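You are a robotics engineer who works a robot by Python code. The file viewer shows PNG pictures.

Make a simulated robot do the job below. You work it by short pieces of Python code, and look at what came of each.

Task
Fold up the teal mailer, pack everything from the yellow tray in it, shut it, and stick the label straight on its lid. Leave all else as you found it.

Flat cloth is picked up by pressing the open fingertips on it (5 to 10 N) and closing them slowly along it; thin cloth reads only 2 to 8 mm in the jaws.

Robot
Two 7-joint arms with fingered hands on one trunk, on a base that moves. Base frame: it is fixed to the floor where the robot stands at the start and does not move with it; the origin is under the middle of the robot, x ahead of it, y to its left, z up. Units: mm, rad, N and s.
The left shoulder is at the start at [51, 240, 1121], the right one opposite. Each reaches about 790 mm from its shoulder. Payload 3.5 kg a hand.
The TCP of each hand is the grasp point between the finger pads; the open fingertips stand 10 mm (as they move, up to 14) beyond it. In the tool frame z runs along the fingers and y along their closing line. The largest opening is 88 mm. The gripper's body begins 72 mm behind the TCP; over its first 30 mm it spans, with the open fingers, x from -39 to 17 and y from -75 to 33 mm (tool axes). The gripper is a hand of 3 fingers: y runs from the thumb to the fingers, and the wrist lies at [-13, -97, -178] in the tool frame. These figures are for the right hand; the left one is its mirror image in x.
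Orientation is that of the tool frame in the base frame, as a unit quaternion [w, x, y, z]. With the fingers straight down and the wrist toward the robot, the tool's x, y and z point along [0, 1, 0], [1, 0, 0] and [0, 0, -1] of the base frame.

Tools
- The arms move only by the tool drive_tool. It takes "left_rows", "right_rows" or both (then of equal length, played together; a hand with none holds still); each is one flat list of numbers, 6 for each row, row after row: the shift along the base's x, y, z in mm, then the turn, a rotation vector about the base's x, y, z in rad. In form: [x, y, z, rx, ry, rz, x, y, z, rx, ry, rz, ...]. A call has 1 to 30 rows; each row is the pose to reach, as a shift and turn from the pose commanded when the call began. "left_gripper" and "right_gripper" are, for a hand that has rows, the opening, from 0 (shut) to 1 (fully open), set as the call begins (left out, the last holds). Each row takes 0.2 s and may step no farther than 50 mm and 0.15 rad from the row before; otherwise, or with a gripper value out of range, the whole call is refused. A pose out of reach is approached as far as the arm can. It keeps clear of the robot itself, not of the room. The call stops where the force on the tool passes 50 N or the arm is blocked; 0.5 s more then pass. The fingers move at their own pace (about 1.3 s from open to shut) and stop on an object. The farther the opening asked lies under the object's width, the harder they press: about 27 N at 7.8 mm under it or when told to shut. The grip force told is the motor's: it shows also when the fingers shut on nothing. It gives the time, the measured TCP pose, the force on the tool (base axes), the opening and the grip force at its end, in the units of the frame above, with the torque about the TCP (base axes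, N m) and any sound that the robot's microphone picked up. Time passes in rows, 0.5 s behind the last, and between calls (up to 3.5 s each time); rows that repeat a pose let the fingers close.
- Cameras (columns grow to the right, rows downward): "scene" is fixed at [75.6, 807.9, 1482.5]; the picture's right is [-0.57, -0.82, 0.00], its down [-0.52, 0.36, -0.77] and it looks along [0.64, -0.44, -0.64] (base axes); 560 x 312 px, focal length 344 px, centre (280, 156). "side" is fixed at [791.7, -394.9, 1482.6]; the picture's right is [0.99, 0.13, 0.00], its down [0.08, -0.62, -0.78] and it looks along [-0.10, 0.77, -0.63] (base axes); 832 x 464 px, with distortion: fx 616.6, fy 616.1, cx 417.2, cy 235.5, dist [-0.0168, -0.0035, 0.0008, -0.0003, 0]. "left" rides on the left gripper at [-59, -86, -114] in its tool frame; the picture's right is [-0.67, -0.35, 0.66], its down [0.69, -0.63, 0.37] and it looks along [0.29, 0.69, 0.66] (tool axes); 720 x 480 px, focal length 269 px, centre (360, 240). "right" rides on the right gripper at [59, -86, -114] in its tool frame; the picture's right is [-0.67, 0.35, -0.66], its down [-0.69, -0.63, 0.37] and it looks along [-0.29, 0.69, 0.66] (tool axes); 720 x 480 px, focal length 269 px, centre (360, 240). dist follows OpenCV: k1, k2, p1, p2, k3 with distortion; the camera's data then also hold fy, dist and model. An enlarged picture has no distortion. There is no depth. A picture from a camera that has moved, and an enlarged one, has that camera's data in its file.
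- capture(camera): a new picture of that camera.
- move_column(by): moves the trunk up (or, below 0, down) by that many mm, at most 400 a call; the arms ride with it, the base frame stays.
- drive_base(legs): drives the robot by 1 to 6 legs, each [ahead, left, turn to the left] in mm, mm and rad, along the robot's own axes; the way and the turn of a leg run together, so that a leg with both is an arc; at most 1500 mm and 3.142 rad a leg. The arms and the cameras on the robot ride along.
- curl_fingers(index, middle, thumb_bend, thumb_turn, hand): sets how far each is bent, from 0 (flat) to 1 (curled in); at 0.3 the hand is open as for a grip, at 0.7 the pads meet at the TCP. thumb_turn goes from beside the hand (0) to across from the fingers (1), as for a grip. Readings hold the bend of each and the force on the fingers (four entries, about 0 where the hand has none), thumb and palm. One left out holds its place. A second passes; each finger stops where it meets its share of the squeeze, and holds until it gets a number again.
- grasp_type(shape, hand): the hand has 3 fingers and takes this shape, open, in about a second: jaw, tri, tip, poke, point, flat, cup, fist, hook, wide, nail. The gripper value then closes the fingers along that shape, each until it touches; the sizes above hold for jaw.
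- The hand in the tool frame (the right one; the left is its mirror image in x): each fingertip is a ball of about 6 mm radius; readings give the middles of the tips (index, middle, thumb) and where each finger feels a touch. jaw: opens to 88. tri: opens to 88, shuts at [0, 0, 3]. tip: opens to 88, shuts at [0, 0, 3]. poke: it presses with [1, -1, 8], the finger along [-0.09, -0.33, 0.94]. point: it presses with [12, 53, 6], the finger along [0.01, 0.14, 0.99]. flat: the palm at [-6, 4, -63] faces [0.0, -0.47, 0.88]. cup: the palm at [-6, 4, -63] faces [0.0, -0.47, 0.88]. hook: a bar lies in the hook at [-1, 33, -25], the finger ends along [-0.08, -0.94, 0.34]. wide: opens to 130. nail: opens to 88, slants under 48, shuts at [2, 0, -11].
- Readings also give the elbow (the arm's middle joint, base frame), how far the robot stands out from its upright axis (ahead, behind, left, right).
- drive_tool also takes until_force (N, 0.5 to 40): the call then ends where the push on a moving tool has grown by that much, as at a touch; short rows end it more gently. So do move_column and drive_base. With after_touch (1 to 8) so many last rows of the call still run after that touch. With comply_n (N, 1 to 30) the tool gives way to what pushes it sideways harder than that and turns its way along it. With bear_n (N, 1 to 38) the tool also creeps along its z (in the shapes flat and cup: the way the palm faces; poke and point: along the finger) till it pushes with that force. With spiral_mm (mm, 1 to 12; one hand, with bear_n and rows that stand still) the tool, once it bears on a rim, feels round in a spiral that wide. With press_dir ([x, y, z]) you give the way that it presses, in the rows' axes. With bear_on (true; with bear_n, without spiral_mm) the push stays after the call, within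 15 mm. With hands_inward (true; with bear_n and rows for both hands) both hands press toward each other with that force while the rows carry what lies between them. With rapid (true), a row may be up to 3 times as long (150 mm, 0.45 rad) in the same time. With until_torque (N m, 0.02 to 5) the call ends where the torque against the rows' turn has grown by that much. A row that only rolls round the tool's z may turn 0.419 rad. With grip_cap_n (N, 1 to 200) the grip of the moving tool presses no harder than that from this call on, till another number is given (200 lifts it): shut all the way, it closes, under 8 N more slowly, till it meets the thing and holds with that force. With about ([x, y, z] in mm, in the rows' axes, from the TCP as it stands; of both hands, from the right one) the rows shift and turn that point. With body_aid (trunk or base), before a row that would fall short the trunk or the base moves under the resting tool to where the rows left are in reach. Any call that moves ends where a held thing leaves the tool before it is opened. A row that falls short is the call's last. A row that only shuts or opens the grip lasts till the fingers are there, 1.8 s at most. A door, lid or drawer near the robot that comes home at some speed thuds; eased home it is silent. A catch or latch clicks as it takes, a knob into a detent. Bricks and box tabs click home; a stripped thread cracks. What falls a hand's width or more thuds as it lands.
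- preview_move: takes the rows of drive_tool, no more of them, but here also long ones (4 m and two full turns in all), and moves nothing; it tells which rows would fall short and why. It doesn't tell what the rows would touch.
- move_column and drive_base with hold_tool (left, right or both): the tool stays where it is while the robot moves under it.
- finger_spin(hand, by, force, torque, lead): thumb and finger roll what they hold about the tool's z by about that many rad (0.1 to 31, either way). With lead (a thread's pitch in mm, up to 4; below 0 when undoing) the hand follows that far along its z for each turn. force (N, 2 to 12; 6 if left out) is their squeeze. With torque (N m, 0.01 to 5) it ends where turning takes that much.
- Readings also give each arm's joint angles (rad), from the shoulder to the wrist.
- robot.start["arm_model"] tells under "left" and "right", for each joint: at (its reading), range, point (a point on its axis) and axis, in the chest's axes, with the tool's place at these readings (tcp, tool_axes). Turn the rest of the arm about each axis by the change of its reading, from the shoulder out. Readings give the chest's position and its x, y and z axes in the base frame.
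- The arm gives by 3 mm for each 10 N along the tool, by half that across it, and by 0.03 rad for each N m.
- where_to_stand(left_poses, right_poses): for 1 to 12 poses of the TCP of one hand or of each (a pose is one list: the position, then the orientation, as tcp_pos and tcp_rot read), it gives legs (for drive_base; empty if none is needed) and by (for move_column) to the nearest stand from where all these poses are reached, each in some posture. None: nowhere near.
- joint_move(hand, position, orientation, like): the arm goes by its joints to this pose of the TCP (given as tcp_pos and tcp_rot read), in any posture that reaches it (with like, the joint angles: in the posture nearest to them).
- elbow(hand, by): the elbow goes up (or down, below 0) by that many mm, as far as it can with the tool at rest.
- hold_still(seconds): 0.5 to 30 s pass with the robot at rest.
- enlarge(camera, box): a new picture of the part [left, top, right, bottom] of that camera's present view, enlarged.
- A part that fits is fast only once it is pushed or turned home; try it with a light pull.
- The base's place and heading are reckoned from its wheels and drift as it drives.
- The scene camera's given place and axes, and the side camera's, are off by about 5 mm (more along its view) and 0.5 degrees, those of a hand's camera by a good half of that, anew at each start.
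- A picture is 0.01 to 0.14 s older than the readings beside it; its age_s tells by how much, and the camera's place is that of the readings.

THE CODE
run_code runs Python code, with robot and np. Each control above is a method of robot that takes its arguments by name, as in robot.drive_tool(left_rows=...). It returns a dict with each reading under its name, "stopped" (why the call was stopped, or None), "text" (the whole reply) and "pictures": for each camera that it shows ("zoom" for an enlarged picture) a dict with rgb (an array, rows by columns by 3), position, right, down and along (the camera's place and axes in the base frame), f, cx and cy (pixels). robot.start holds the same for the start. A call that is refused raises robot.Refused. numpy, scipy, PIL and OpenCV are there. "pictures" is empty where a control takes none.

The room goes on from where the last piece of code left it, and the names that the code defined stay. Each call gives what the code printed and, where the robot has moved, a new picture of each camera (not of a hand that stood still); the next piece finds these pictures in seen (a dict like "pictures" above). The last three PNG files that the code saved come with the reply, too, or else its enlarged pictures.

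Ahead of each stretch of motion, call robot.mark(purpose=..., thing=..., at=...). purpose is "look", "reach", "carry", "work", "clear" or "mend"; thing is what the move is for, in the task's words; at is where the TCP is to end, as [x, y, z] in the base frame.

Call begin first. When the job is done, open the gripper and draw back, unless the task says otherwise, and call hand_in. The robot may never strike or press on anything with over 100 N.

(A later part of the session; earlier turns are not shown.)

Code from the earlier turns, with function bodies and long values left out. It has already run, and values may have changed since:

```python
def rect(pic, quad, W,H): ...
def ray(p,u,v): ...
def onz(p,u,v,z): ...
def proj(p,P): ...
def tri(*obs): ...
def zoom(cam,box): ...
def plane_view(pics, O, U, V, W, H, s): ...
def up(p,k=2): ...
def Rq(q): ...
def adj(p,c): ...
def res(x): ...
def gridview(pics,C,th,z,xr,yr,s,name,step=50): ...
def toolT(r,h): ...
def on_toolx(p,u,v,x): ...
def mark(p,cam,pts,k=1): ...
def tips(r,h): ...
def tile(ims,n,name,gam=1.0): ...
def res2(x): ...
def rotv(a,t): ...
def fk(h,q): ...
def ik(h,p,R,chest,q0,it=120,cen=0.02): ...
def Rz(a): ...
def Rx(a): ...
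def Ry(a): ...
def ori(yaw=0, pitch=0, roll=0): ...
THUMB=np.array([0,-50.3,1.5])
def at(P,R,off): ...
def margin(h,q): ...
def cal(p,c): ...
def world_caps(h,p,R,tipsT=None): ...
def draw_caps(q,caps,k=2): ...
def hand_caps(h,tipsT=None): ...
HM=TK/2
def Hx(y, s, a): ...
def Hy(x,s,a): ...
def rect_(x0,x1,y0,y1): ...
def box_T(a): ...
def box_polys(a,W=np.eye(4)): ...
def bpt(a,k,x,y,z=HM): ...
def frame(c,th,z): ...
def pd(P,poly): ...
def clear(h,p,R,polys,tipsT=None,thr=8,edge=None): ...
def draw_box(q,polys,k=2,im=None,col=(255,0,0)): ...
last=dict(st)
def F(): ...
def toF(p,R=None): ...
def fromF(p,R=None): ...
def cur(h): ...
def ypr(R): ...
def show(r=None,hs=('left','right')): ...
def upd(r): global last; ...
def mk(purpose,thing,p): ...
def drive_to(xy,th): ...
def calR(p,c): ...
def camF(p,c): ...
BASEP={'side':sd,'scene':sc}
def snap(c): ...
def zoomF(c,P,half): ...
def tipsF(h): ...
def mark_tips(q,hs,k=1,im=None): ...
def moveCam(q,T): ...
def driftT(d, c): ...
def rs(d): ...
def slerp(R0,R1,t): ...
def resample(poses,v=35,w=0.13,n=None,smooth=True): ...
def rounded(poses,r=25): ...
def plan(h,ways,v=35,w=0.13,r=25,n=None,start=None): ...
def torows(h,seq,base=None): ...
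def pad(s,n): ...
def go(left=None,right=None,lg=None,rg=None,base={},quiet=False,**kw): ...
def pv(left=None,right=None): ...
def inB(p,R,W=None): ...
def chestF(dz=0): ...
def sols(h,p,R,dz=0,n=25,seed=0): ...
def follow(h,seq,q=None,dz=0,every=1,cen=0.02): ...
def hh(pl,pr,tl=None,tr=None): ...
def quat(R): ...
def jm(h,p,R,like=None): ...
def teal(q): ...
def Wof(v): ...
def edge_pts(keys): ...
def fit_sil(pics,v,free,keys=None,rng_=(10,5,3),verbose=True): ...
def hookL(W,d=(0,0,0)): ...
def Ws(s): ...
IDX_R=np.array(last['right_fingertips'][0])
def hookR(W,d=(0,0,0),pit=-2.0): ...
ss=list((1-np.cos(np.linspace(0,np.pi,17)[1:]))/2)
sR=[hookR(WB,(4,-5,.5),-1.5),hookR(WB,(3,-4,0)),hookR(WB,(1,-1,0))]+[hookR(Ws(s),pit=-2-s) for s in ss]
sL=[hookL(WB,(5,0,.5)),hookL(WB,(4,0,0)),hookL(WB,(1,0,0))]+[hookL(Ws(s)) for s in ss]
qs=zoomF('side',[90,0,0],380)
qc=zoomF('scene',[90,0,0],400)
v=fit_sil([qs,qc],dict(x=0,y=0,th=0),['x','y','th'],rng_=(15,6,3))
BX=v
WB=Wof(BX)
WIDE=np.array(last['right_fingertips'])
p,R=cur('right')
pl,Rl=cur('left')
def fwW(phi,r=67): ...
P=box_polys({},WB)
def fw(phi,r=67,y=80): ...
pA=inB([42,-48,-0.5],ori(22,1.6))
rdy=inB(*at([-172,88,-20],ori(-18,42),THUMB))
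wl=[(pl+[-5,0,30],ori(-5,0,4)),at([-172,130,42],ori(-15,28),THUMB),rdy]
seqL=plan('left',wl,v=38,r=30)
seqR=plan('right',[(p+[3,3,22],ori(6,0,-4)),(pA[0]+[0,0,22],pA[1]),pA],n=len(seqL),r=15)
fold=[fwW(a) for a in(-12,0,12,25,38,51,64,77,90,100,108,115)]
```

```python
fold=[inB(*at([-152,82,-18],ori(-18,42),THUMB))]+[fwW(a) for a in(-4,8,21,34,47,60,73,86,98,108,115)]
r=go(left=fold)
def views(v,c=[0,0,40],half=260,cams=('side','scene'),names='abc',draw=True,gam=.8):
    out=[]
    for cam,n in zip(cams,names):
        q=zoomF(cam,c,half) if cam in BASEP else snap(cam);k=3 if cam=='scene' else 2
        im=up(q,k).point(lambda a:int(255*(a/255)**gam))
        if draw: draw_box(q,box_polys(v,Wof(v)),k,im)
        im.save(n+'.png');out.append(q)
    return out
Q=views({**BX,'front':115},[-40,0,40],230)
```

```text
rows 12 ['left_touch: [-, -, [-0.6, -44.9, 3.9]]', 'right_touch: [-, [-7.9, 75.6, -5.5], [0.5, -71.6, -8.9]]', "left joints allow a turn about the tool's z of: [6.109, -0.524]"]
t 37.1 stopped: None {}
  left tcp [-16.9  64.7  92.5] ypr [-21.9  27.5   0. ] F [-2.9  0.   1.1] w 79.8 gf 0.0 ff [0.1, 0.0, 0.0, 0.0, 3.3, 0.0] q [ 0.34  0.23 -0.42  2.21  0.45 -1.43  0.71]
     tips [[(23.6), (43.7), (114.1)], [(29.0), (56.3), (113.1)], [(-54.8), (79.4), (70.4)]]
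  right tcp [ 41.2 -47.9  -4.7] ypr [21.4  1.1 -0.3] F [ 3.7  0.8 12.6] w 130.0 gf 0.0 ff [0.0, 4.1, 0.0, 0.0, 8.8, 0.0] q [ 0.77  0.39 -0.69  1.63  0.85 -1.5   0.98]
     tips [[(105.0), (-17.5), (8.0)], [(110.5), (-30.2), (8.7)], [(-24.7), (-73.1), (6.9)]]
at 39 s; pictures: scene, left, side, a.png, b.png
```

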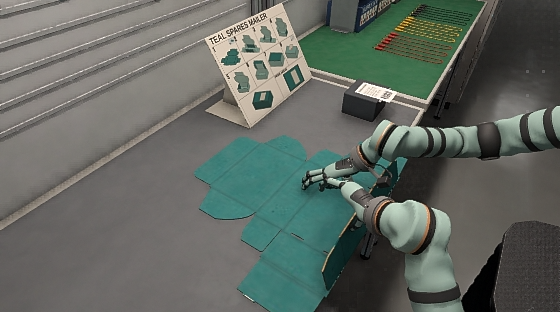

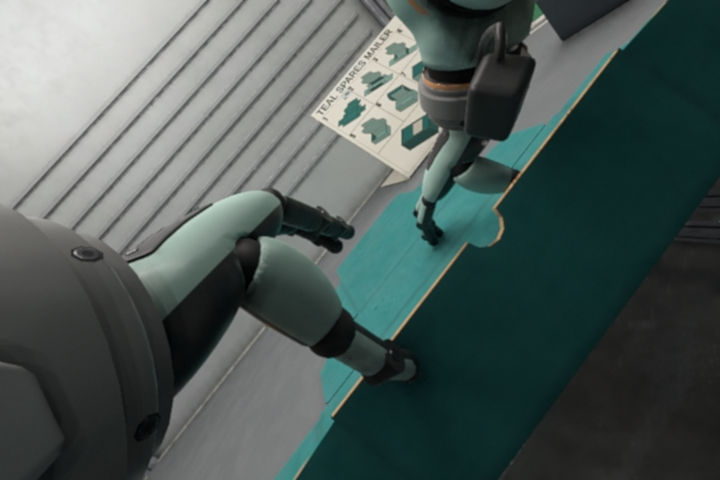

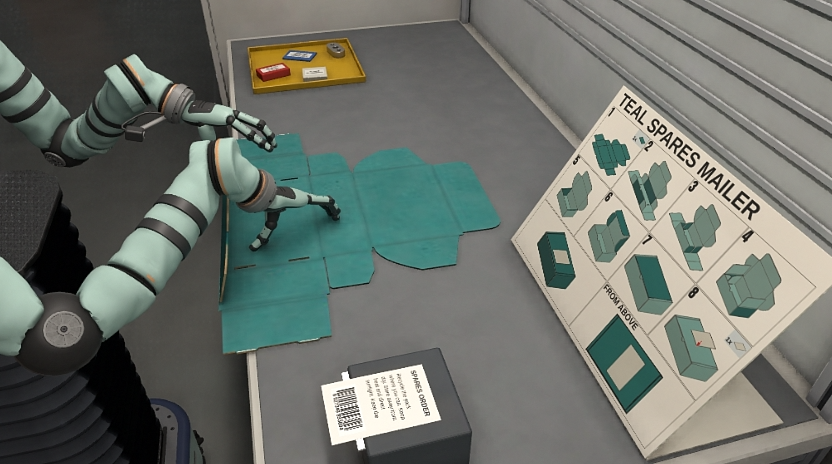

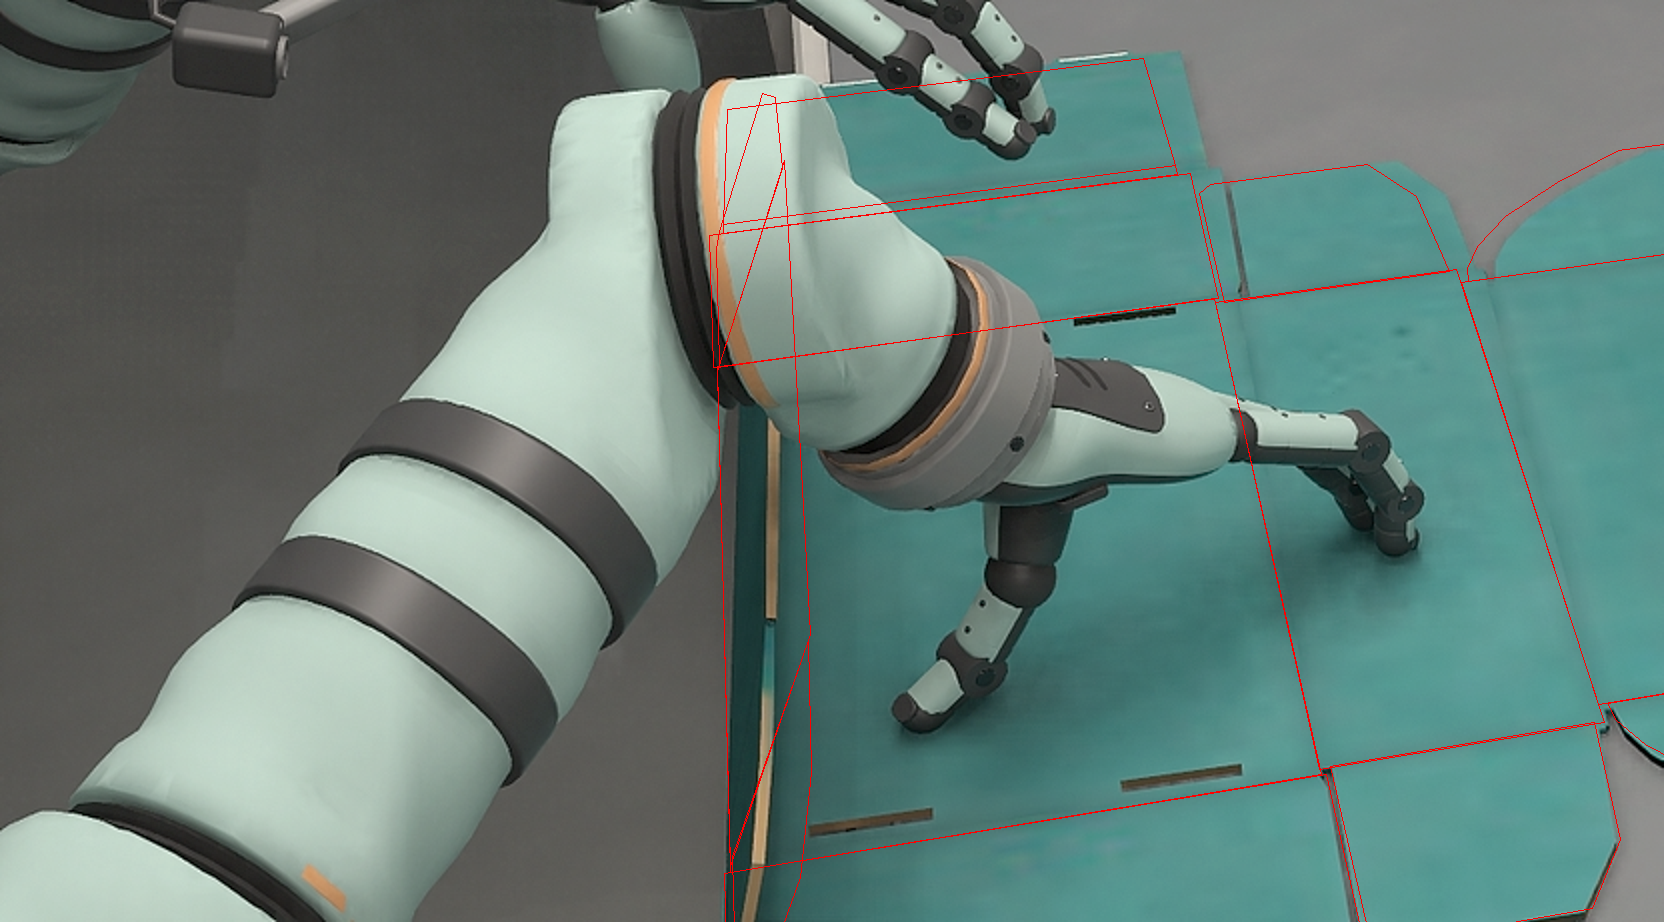

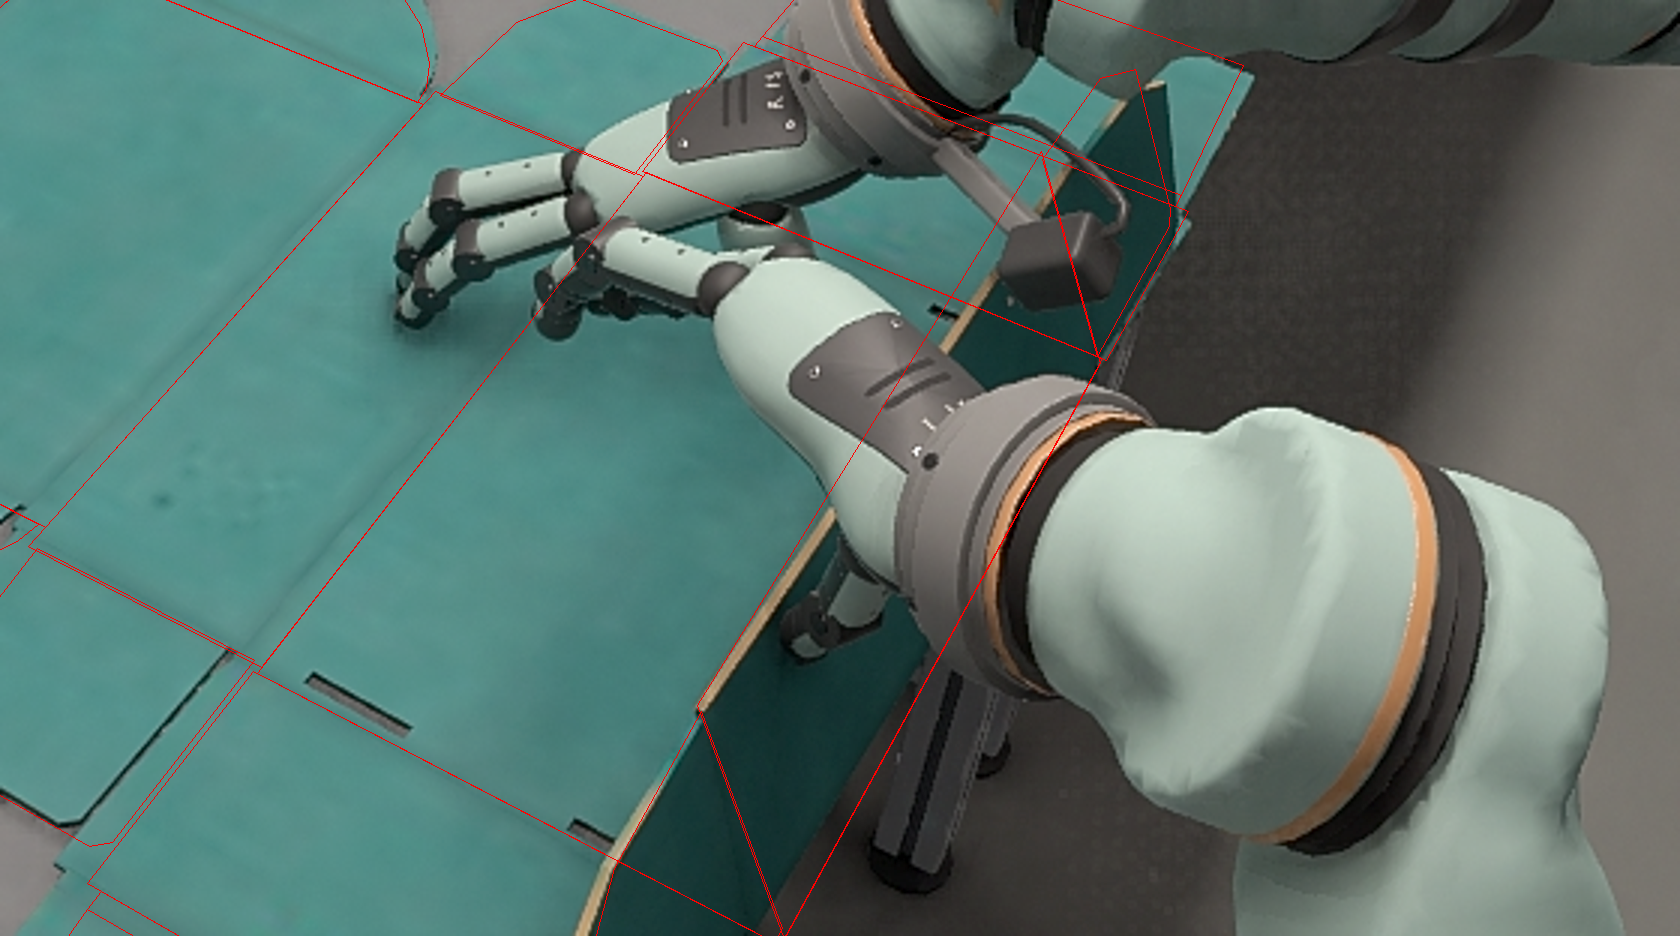

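```python
FLATK=['back','lid','tuck','eBL','eBR','dustL','dustR','inL','inR','outL','outR']
def refit(v,free=('x','y','th'),keys=FLATK,rng_=(12,5,3),extra=()):
    qs=zoomF('side',[90,0,0],380);qc=zoomF('scene',[90,0,0],400)
    return fit_sil([qs,qc]+list(extra),v,list(free),keys,rng_)
BX=refit({**BX,'th':-2});WB=Wof(BX)
def ang_from(q,u,v,fun,a0):
    "angle for which fun(angle) projects nearest to the pixel"
    A=np.arange(a0-60,a0+60,.25);U=proj(q,np.array([fun(a) for a in A]));d=np.hypot(*(U-[u,v]).T);return A[d.argmin()],d.min().round(1)
def wpt(v,k,x,y,z=HM): return (Wof(v)@box_T(v)[k]@[x,y,z,1])[:3]
print(ang_from(Q[0],759/2,863/2,lambda a:wpt({**BX,'front':a},'front',-155,-118),100),ang_from(Q[1],705/3,712/3,lambda a:wpt({**BX,'front':a},'front',-155,118),100))
r=go(left=[fwW(a) for a in(102,92,82,72)])
Q=views({**BX,'front':85},[-40,0,40],230)
```

```text
{'x': 1.69, 'y': 1.48, 'th': -2.04} med 0.37 {'lid': 6, 'tuck': 104, 'eBL': 36, 'eBR': 43, 'dustL': 63, 'dustR': 63, 'inL': 38, 'inR': 37, 'outL': 12, 'outR': 21}
(np.float64(114.5), np.float64(121.4)) (np.float64(106.5), np.float64(0.5))
rows 4 ['left_touch: [-, -, [1.0, -40.6, 2.0]]', 'right_touch: [-, [-7.8, 75.0, -6.2], [2.1, -71.6, -8.9]]', "left joints allow a turn about the tool's z of: [6.283, -0.524]"]
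t 45.9 stopped: None {}
  left tcp [-62.7  70.4  92.5] ypr [-22.5  35.8  -0.1] F [-1.7 -0.3 -0.9] w 77.9 gf 0.0 ff [0.1, 0.0, 0.1, 0.0, 1.1, 0.1] q [ 0.13  0.28 -0.5   2.36  0.23 -1.19  0.67]
     tips [[(-25.7), (50.4), (120.5)], [(-20.1), (62.9), (119.5)], [(-96.1), (84.7), (64.7)]]
  right tcp [ 41.  -48.3  -4.4] ypr [22.   1.4 -0.3] F [ 1.4  0.5 11.4] w 129.3 gf 0.1 ff [0.0, 4.3, 0.0, 0.0, 7.9, 0.1] q [ 0.77  0.4  -0.69  1.64  0.85 -1.5   0.97]
     tips [[(104.3), (-17.2), (8.6)], [(109.7), (-29.9), (8.1)], [(-25.7), (-73.2), (6.6)]]
at 48 s; pictures: scene, left, side, a.png, b.png
```

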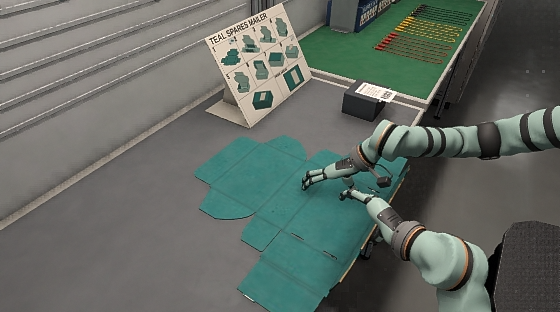

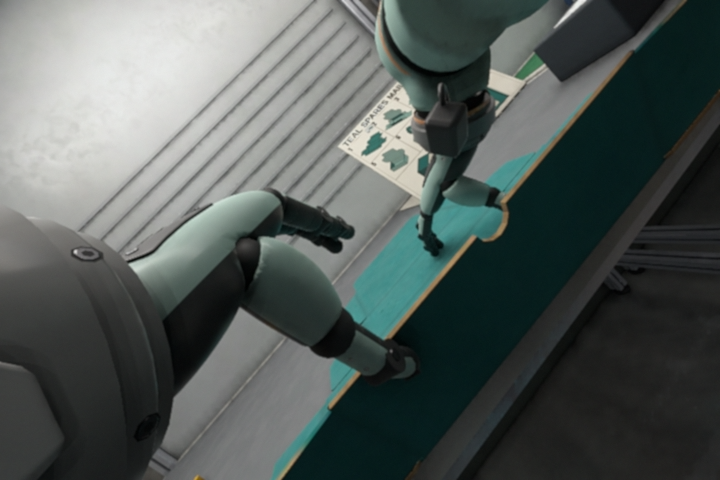

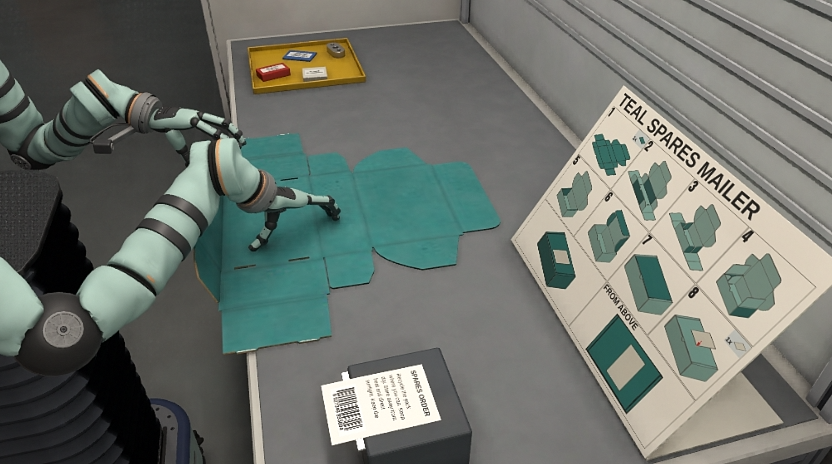

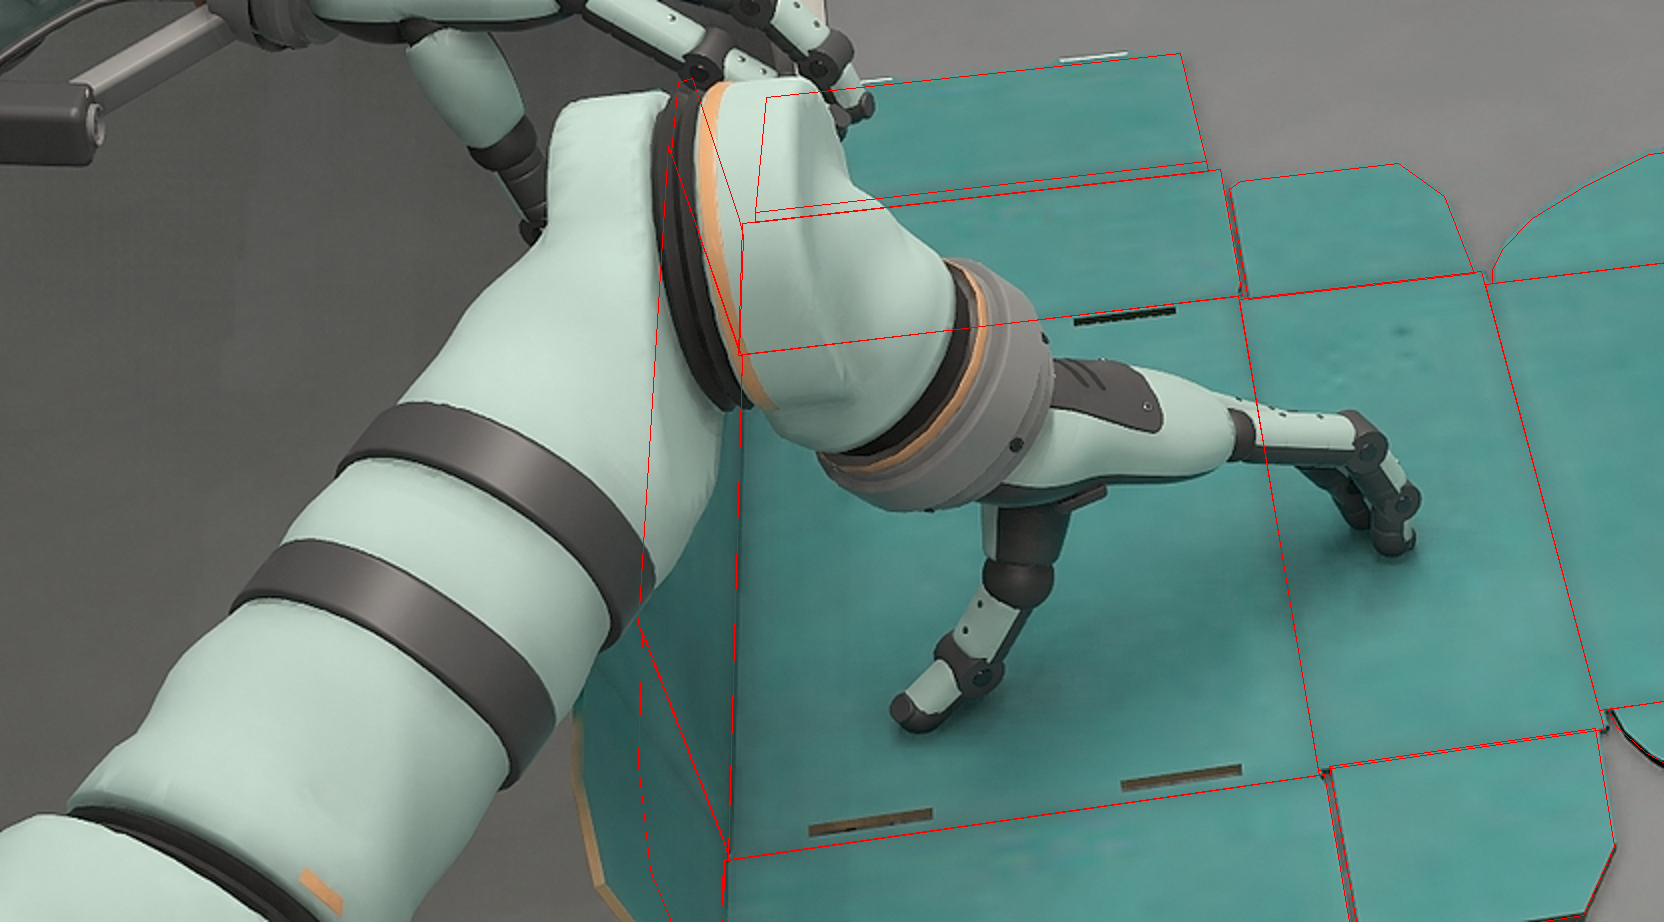

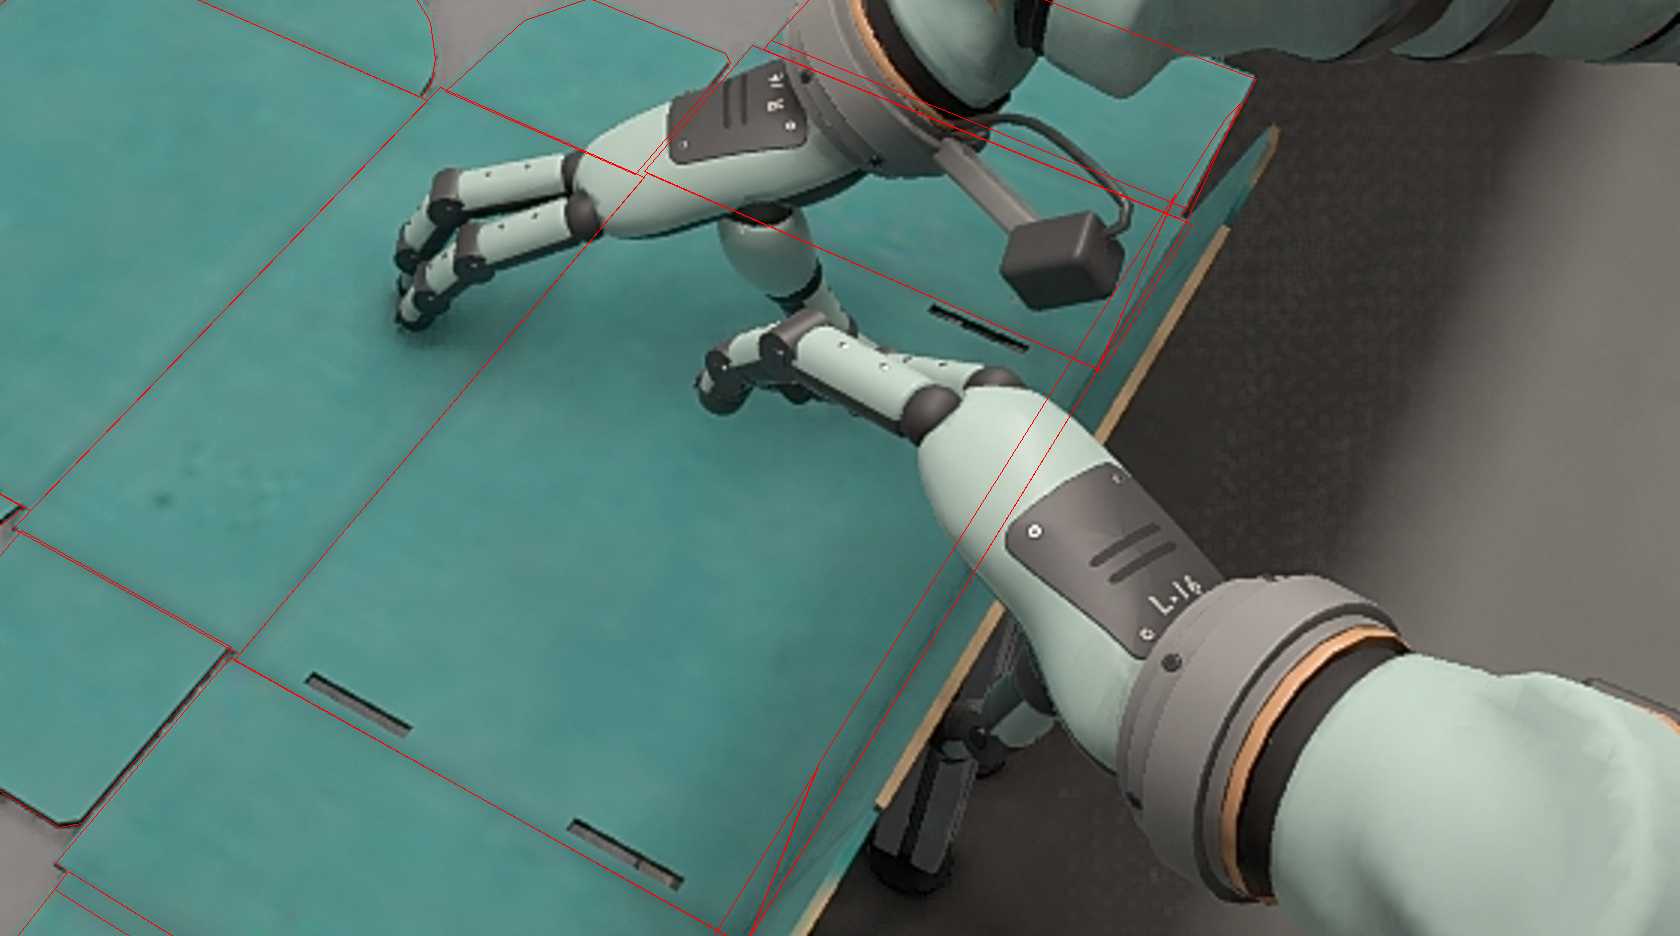

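```python
print(ang_from(Q[1],880/3,805/3,lambda a:wpt({**BX,'front':a},'front',-155,118),80),ang_from(Q[1],1225/3,228/3,lambda a:wpt({**BX,'front':a},'front',-155,-118),80))
r=go(left=[fwW(a) for a in(62,52,43,36)])
Q=views({**BX,'front':50},[-60,0,40],230)
```

```text
(np.float64(73.25), np.float64(0.3)) (np.float64(73.25), np.float64(1.4))
rows 4 ['right_touch: [-, [-8.3, 75.0, -4.7], [1.4, -71.2, -10.4]]', "left joints allow a turn about the tool's z of: [5.061, -0.349]"]
t 51.0 stopped: None {}
  left tcp [-95.7  70.5  67.5] ypr [-21.   39.5   0.3] F [-0.1 -0.3  0.7] w 87.9 gf 0.0 ff [0.1, 0.0, 0.1, 0.1, 0.0, 0.0] q [-0.05  0.29 -0.58  2.38 -0.04 -0.95  0.66]
     tips [[(-60.0), (52.1), (98.1)], [(-54.6), (64.7), (97.2)], [(-131.8), (84.4), (34.4)]]
  right tcp [ 41.  -48.   -4.7] ypr [22.1  1.7 -0.3] F [ 0.6 -0.9 13.1] w 129.6 gf 0.1 ff [0.1, 6.2, 0.1, 0.1, 6.9, 0.1] q [ 0.77  0.4  -0.69  1.63  0.84 -1.49  0.97]
     tips [[(104.2), (-16.8), (8.8)], [(109.6), (-29.4), (8.2)], [(-26.5), (-72.4), (6.5)]]
at 51 s; pictures: scene, left, side, a.png, b.png
```

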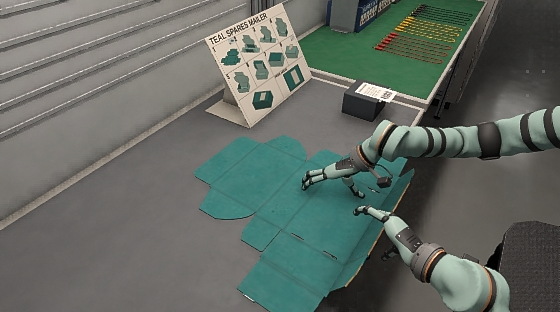

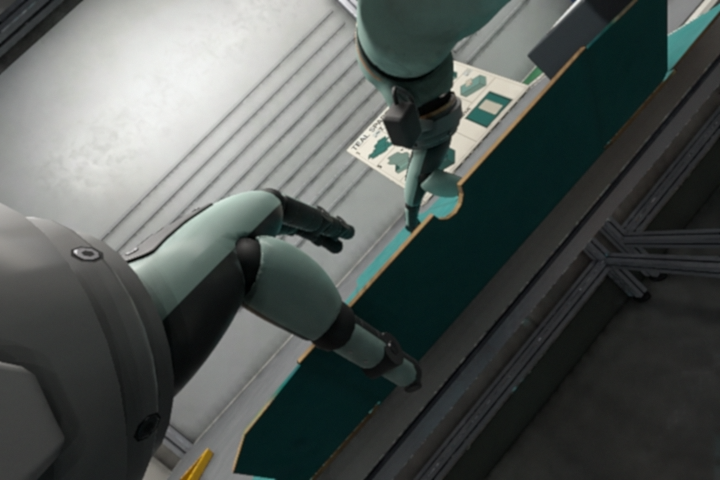

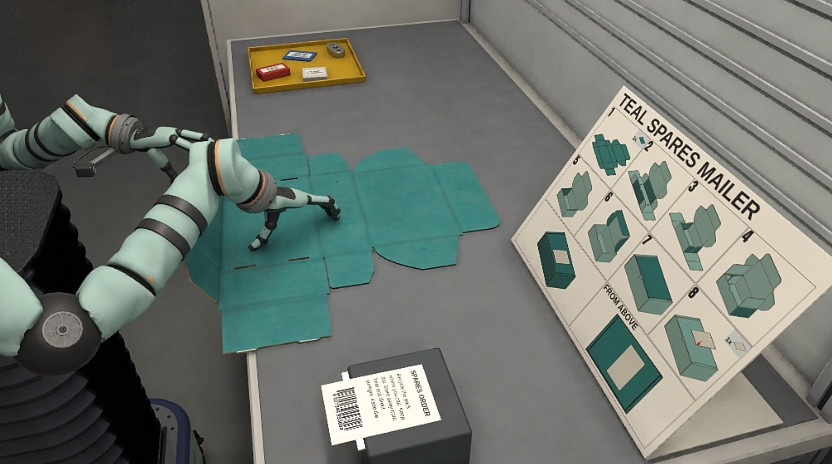

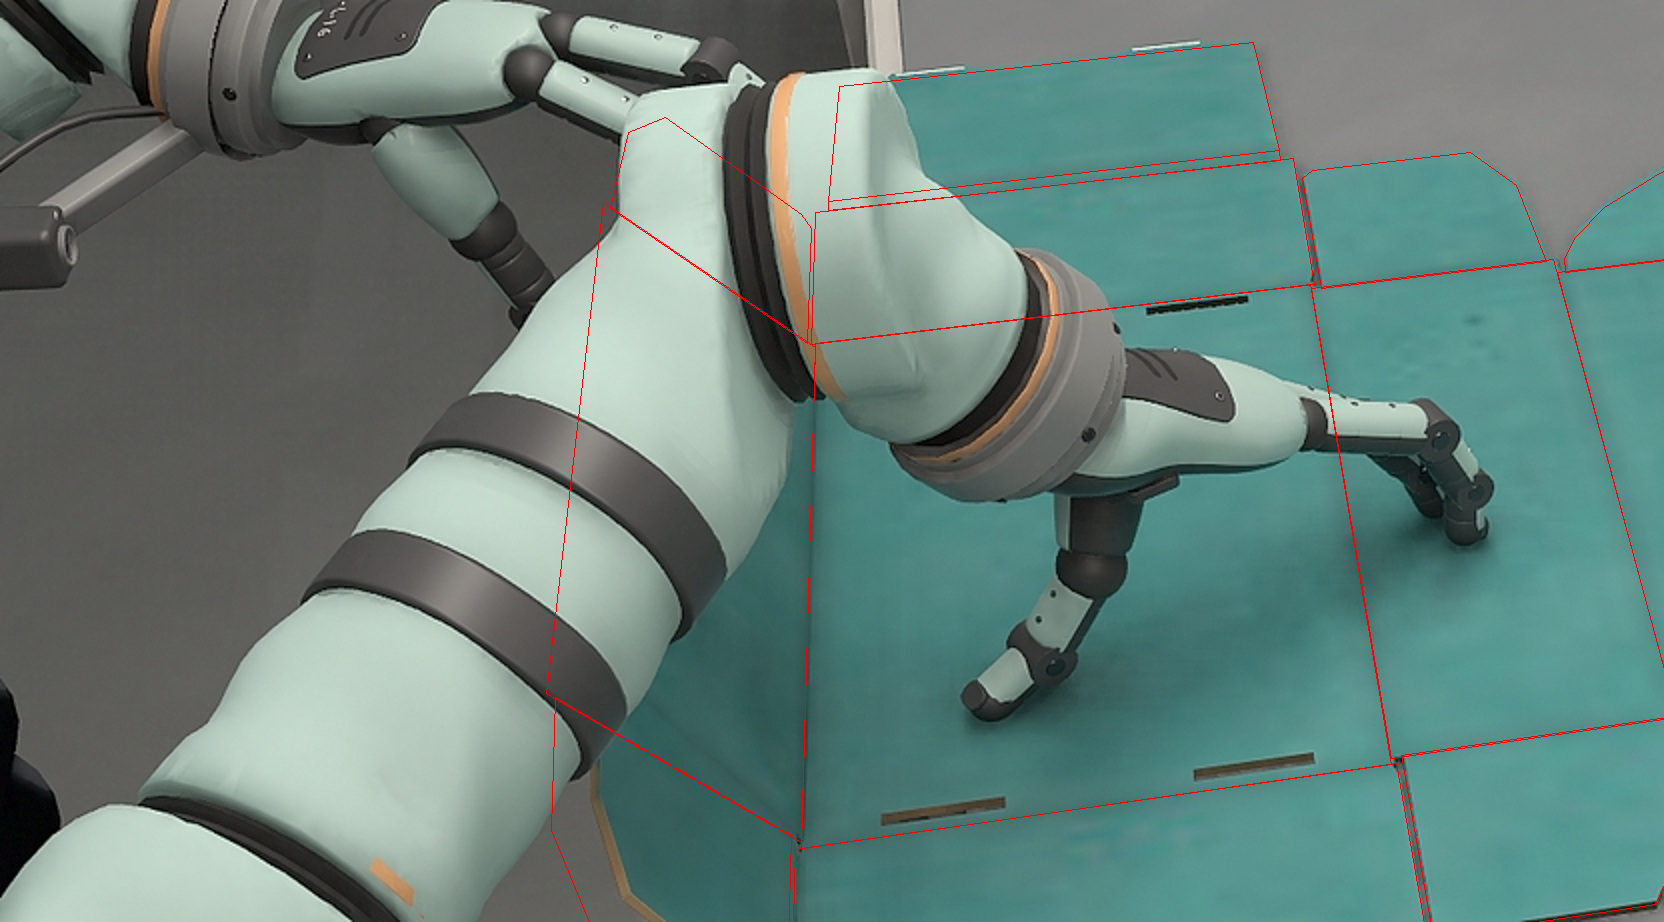

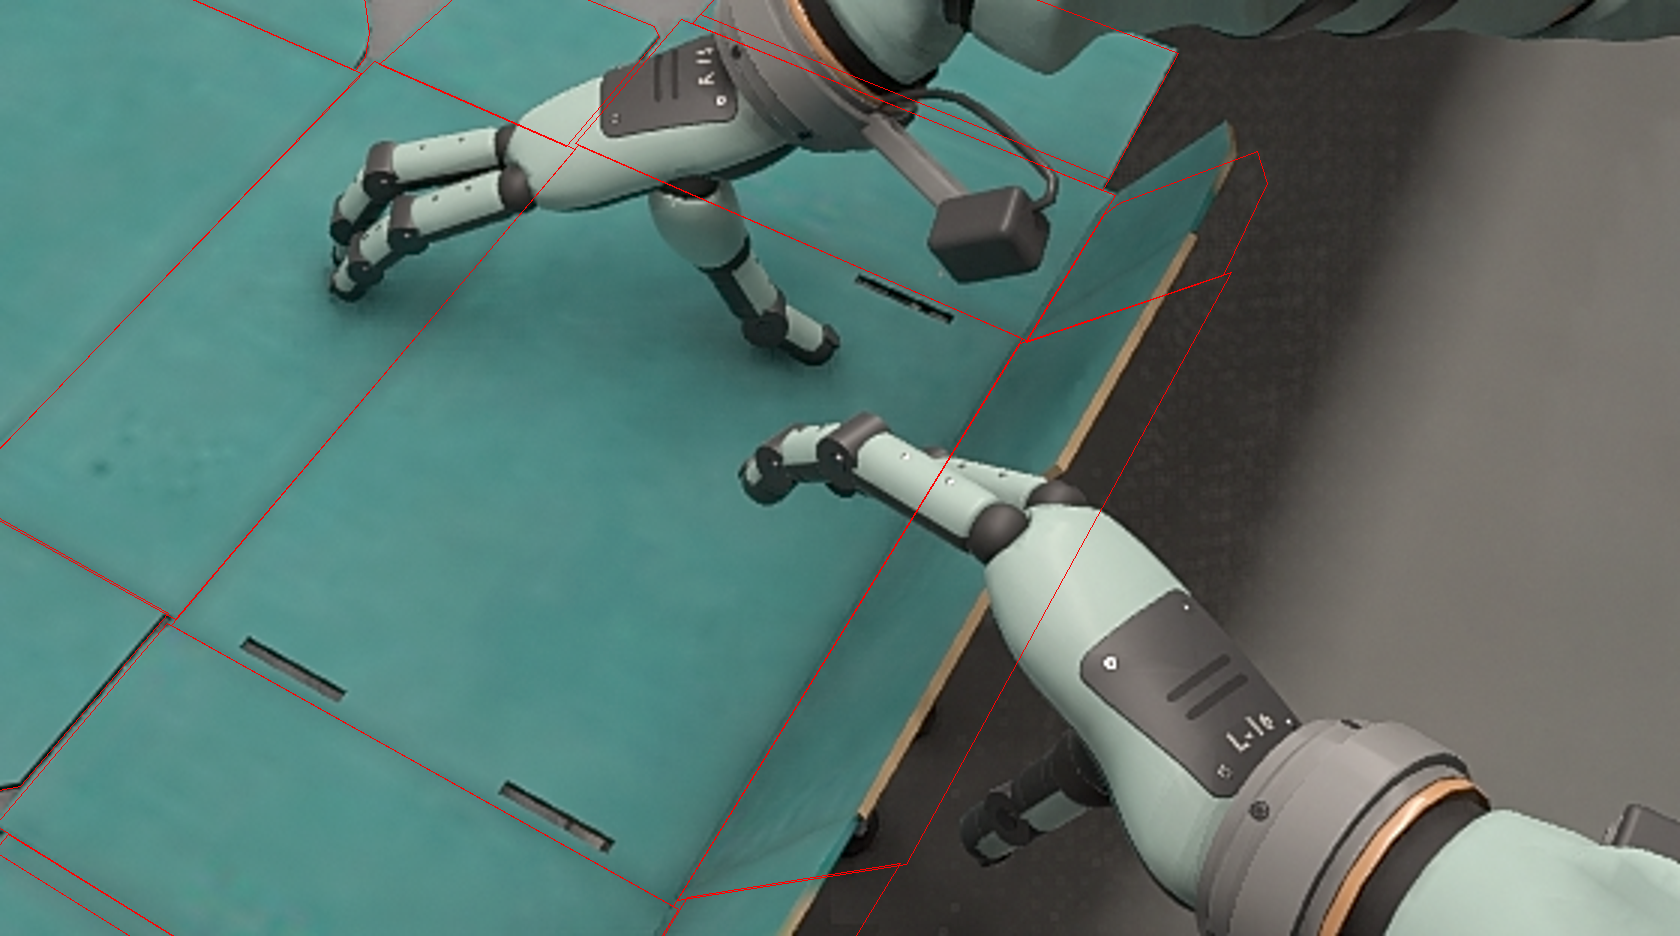

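```python
print(ang_from(Q[1],864/3,818/3,lambda a:wpt({**BX,'front':a},'front',-155,118),60),ang_from(Q[1],1194/3,235/3,lambda a:wpt({**BX,'front':a},'front',-155,-118),60))
qa=zoomF('side',[-90,-130,30],70);qb=zoomF('scene',[-80,120,20],70);qc=camF(zoom('left',[380,150,620,330]),'left')
tile([up(qa,1),up(qb,1),up(qc,1)],2,'a.png',.7)
```

```text
(np.float64(60.75), np.float64(0.2)) (np.float64(61.25), np.float64(1.0))
at 51 s; pictures: a.png
```

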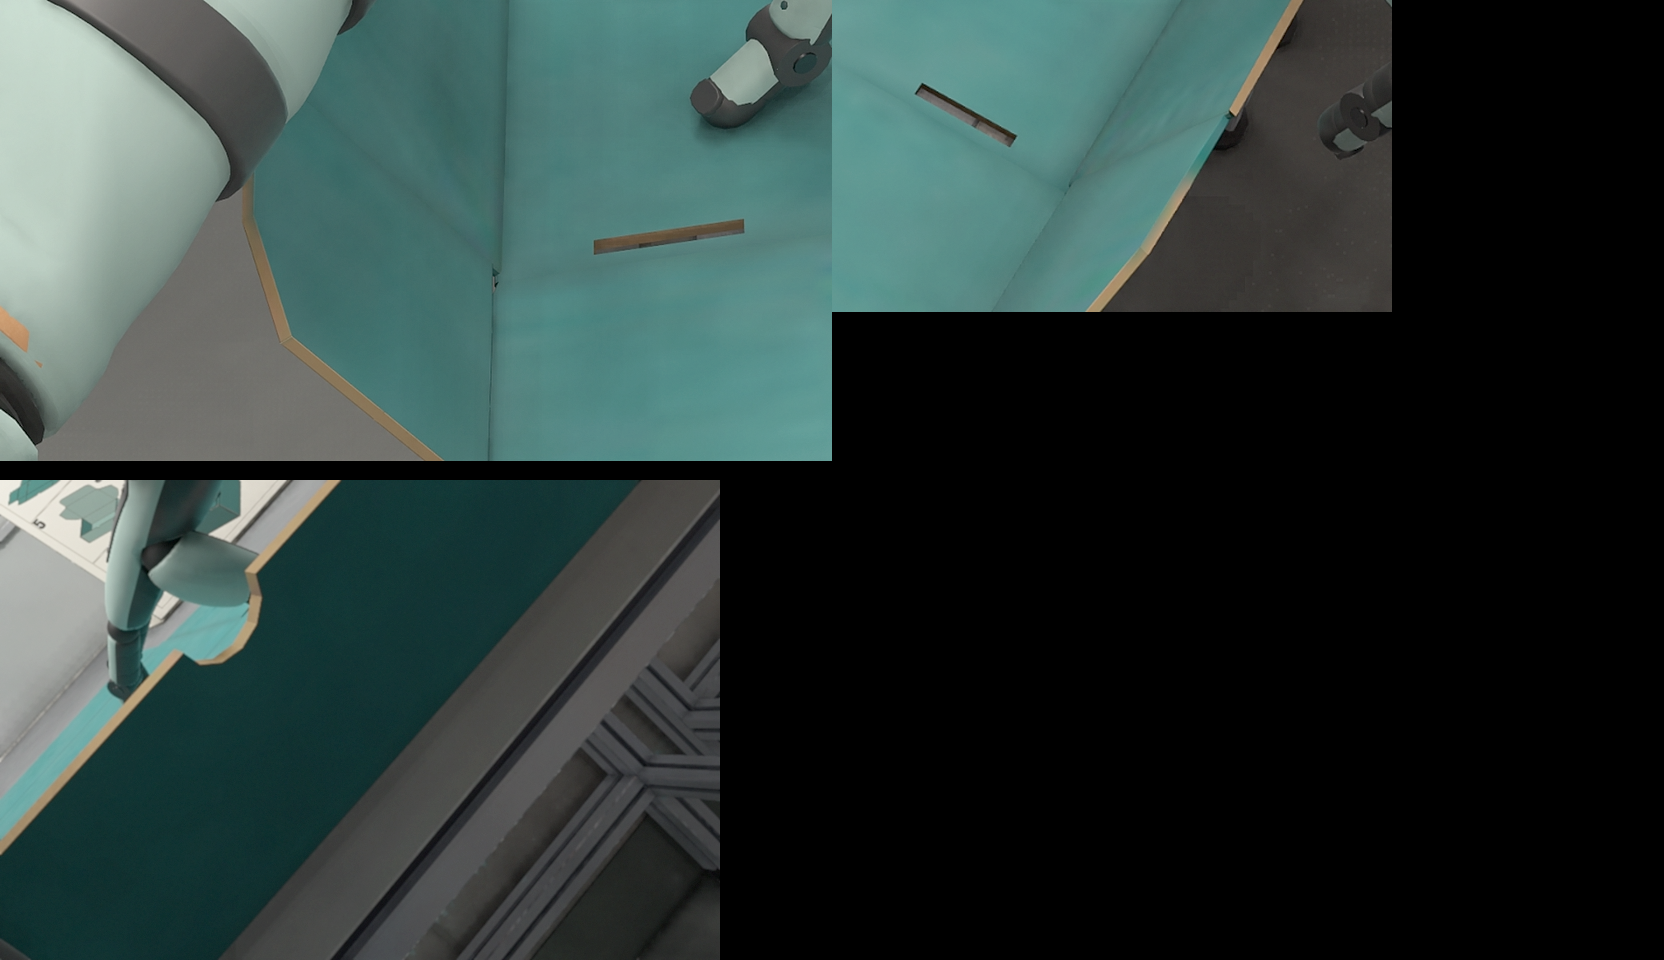

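```python
BX['front']=61
WIDE=np.array(last['right_fingertips'])
p,R=cur('right');pA2=(p+[24,0,0],R)
def fw2(phi,r=68,y=58): return inB(*at(bpt({'front':phi},'front',-77-r,y,HM-7.2),ori(np.interp(phi,[40,140],[-20,-8]),np.interp(phi,[40,90,140],[39,30,10])),THUMB))
fold=[fw2(a) for a in(48,61,74,87,100,112,123,133,141)]
for a,s in zip((48,61,74,87,100,112,123,133,141),fold):
    P=box_polys({'front':max(a,61)},WB);print(a,clear('left',*s,P,edge=-50,thr=6),hh(s,pA2,None,WIDE),clear('right',*pA2,{'f':P['front'],'e':P['eFR']},WIDE,thr=20))
pv(left=fold)
```

```text
48 {} (33, 'tip0', 'cam') {}
61 {'front:ttip': -1.9, 'front:thumb': -0.8} (34, 'tip0', 'cam') {}
74 {'front:ttip': -1.4, 'front:thumb': 1.5} (40, 'mid0', 'cam') {}
87 {'front:ttip': -1.4, 'front:thumb': 3.8} (48, 'mid0', 'cam') {}
100 {'front:ttip': -1.3, 'front:thumb': 5.6} (56, 'prox0', 'cam') {'f:cam': 18.0}
112 {'front:ttip': -1.3} (56, 'thenar', 'cam') {}
123 {'front:ttip': -1.3} (54, 'thenar', 'cam') {}
133 {'front:ttip': -1.3} (41, 'cam', 'cam') {}
141 {'front:ttip': -1.3} (30, 'cam', 'cam') {'f:thumb': 17.8}
preview 9 every row is in reach
left fingertips at the last pose, as now bent (base frame): [[487.0, 447.0, 926.0], [484.0, 460.0, 925.0], [389.0, 430.0, 909.0]]
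at 51 s; pictures: scene, side
```

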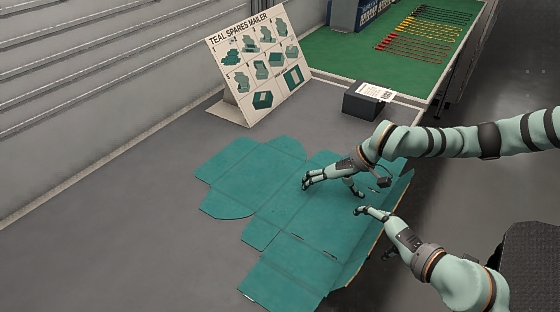

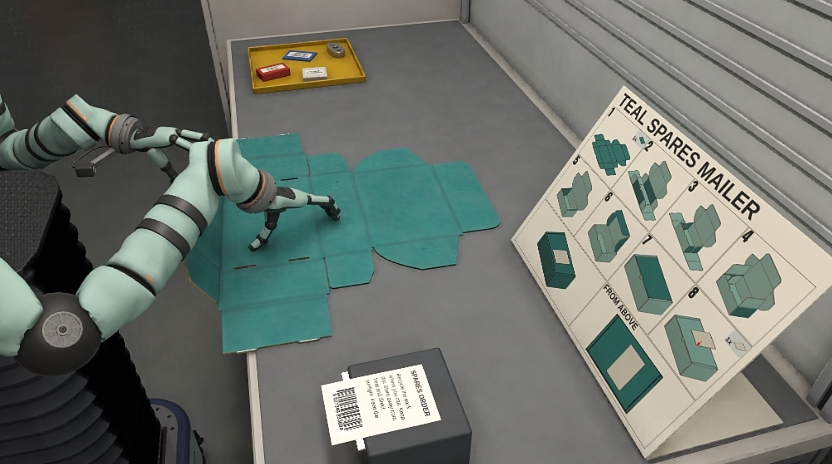

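```python
mk('work','teal mailer: front wall',fold[-1][0])
r=go(right=[(p+[0,0,12],R),(p+[14,0,14],R),(p+[24,0,11],R),(p+[24,0,5],R)],quiet=True)
r=go(right=[cur('right')]*4,bear_n=19,bear_on=True,quiet=True)
r=go(left=fold)
Q=views({**BX,'front':138},[-30,0,40],230)
```

```text
rows 4 ['right_touch: [-, [-6.8, 73.7, -5.6], [0.8, -71.1, -9.2]]', "right joints allow a turn about the tool's z of: [1.571, -1.745]"]
rows 4 ['left_mean force: [-0.07, 0.14, 0.09]', 'right_mean force: [0.14, 0.18, 16.35]', 'right_touch: [-, [-8.4, 76.4, -6.6], [-0.2, -72.1, -10.4]]', "right joints allow a turn about the tool's z of: [1.571, -1.571]"]
rows 9 ['left_touch: [-, -, [0.4, -49.8, 4.2]]', 'right_touch: [-, [-8.0, 76.2, -5.1], [-0.1, -71.2, -10.2]]', "left joints allow a turn about the tool's z of: [4.887, -0.524]"]
t 55.8 stopped: None {}
  left tcp [21.6 52.4 60.6] ypr [-9.9  9.8 -0.3] F [-4.   0.2  3.1] w 87.9 gf 0.0 ff [0.1, 0.0, 0.0, 0.1, 4.7, 0.0] q [ 0.63  0.23 -0.51  1.9   0.63 -1.83  1.17]
     tips [[(70.0), (39.7), (67.4)], [(72.4), (53.2), (66.3)], [(-30.1), (60.2), (51.8)]]
  right tcp [ 64.8 -47.4  -4.4] ypr [21.5  1.3 -0.4] F [ 0.9 -0.7 19.3] w 129.8 gf 0.2 ff [0.0, 7.1, 0.0, 0.0, 12.4, 0.0] q [ 0.83  0.37 -0.68  1.52  0.85 -1.44  0.91]
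     tips [[(128.2), (-17.1), (10.1)], [(134.4), (-29.3), (9.7)], [(-1.7), (-73.5), (6.5)]]
at 56 s; pictures: scene, right, left, side, a.png, b.png
```

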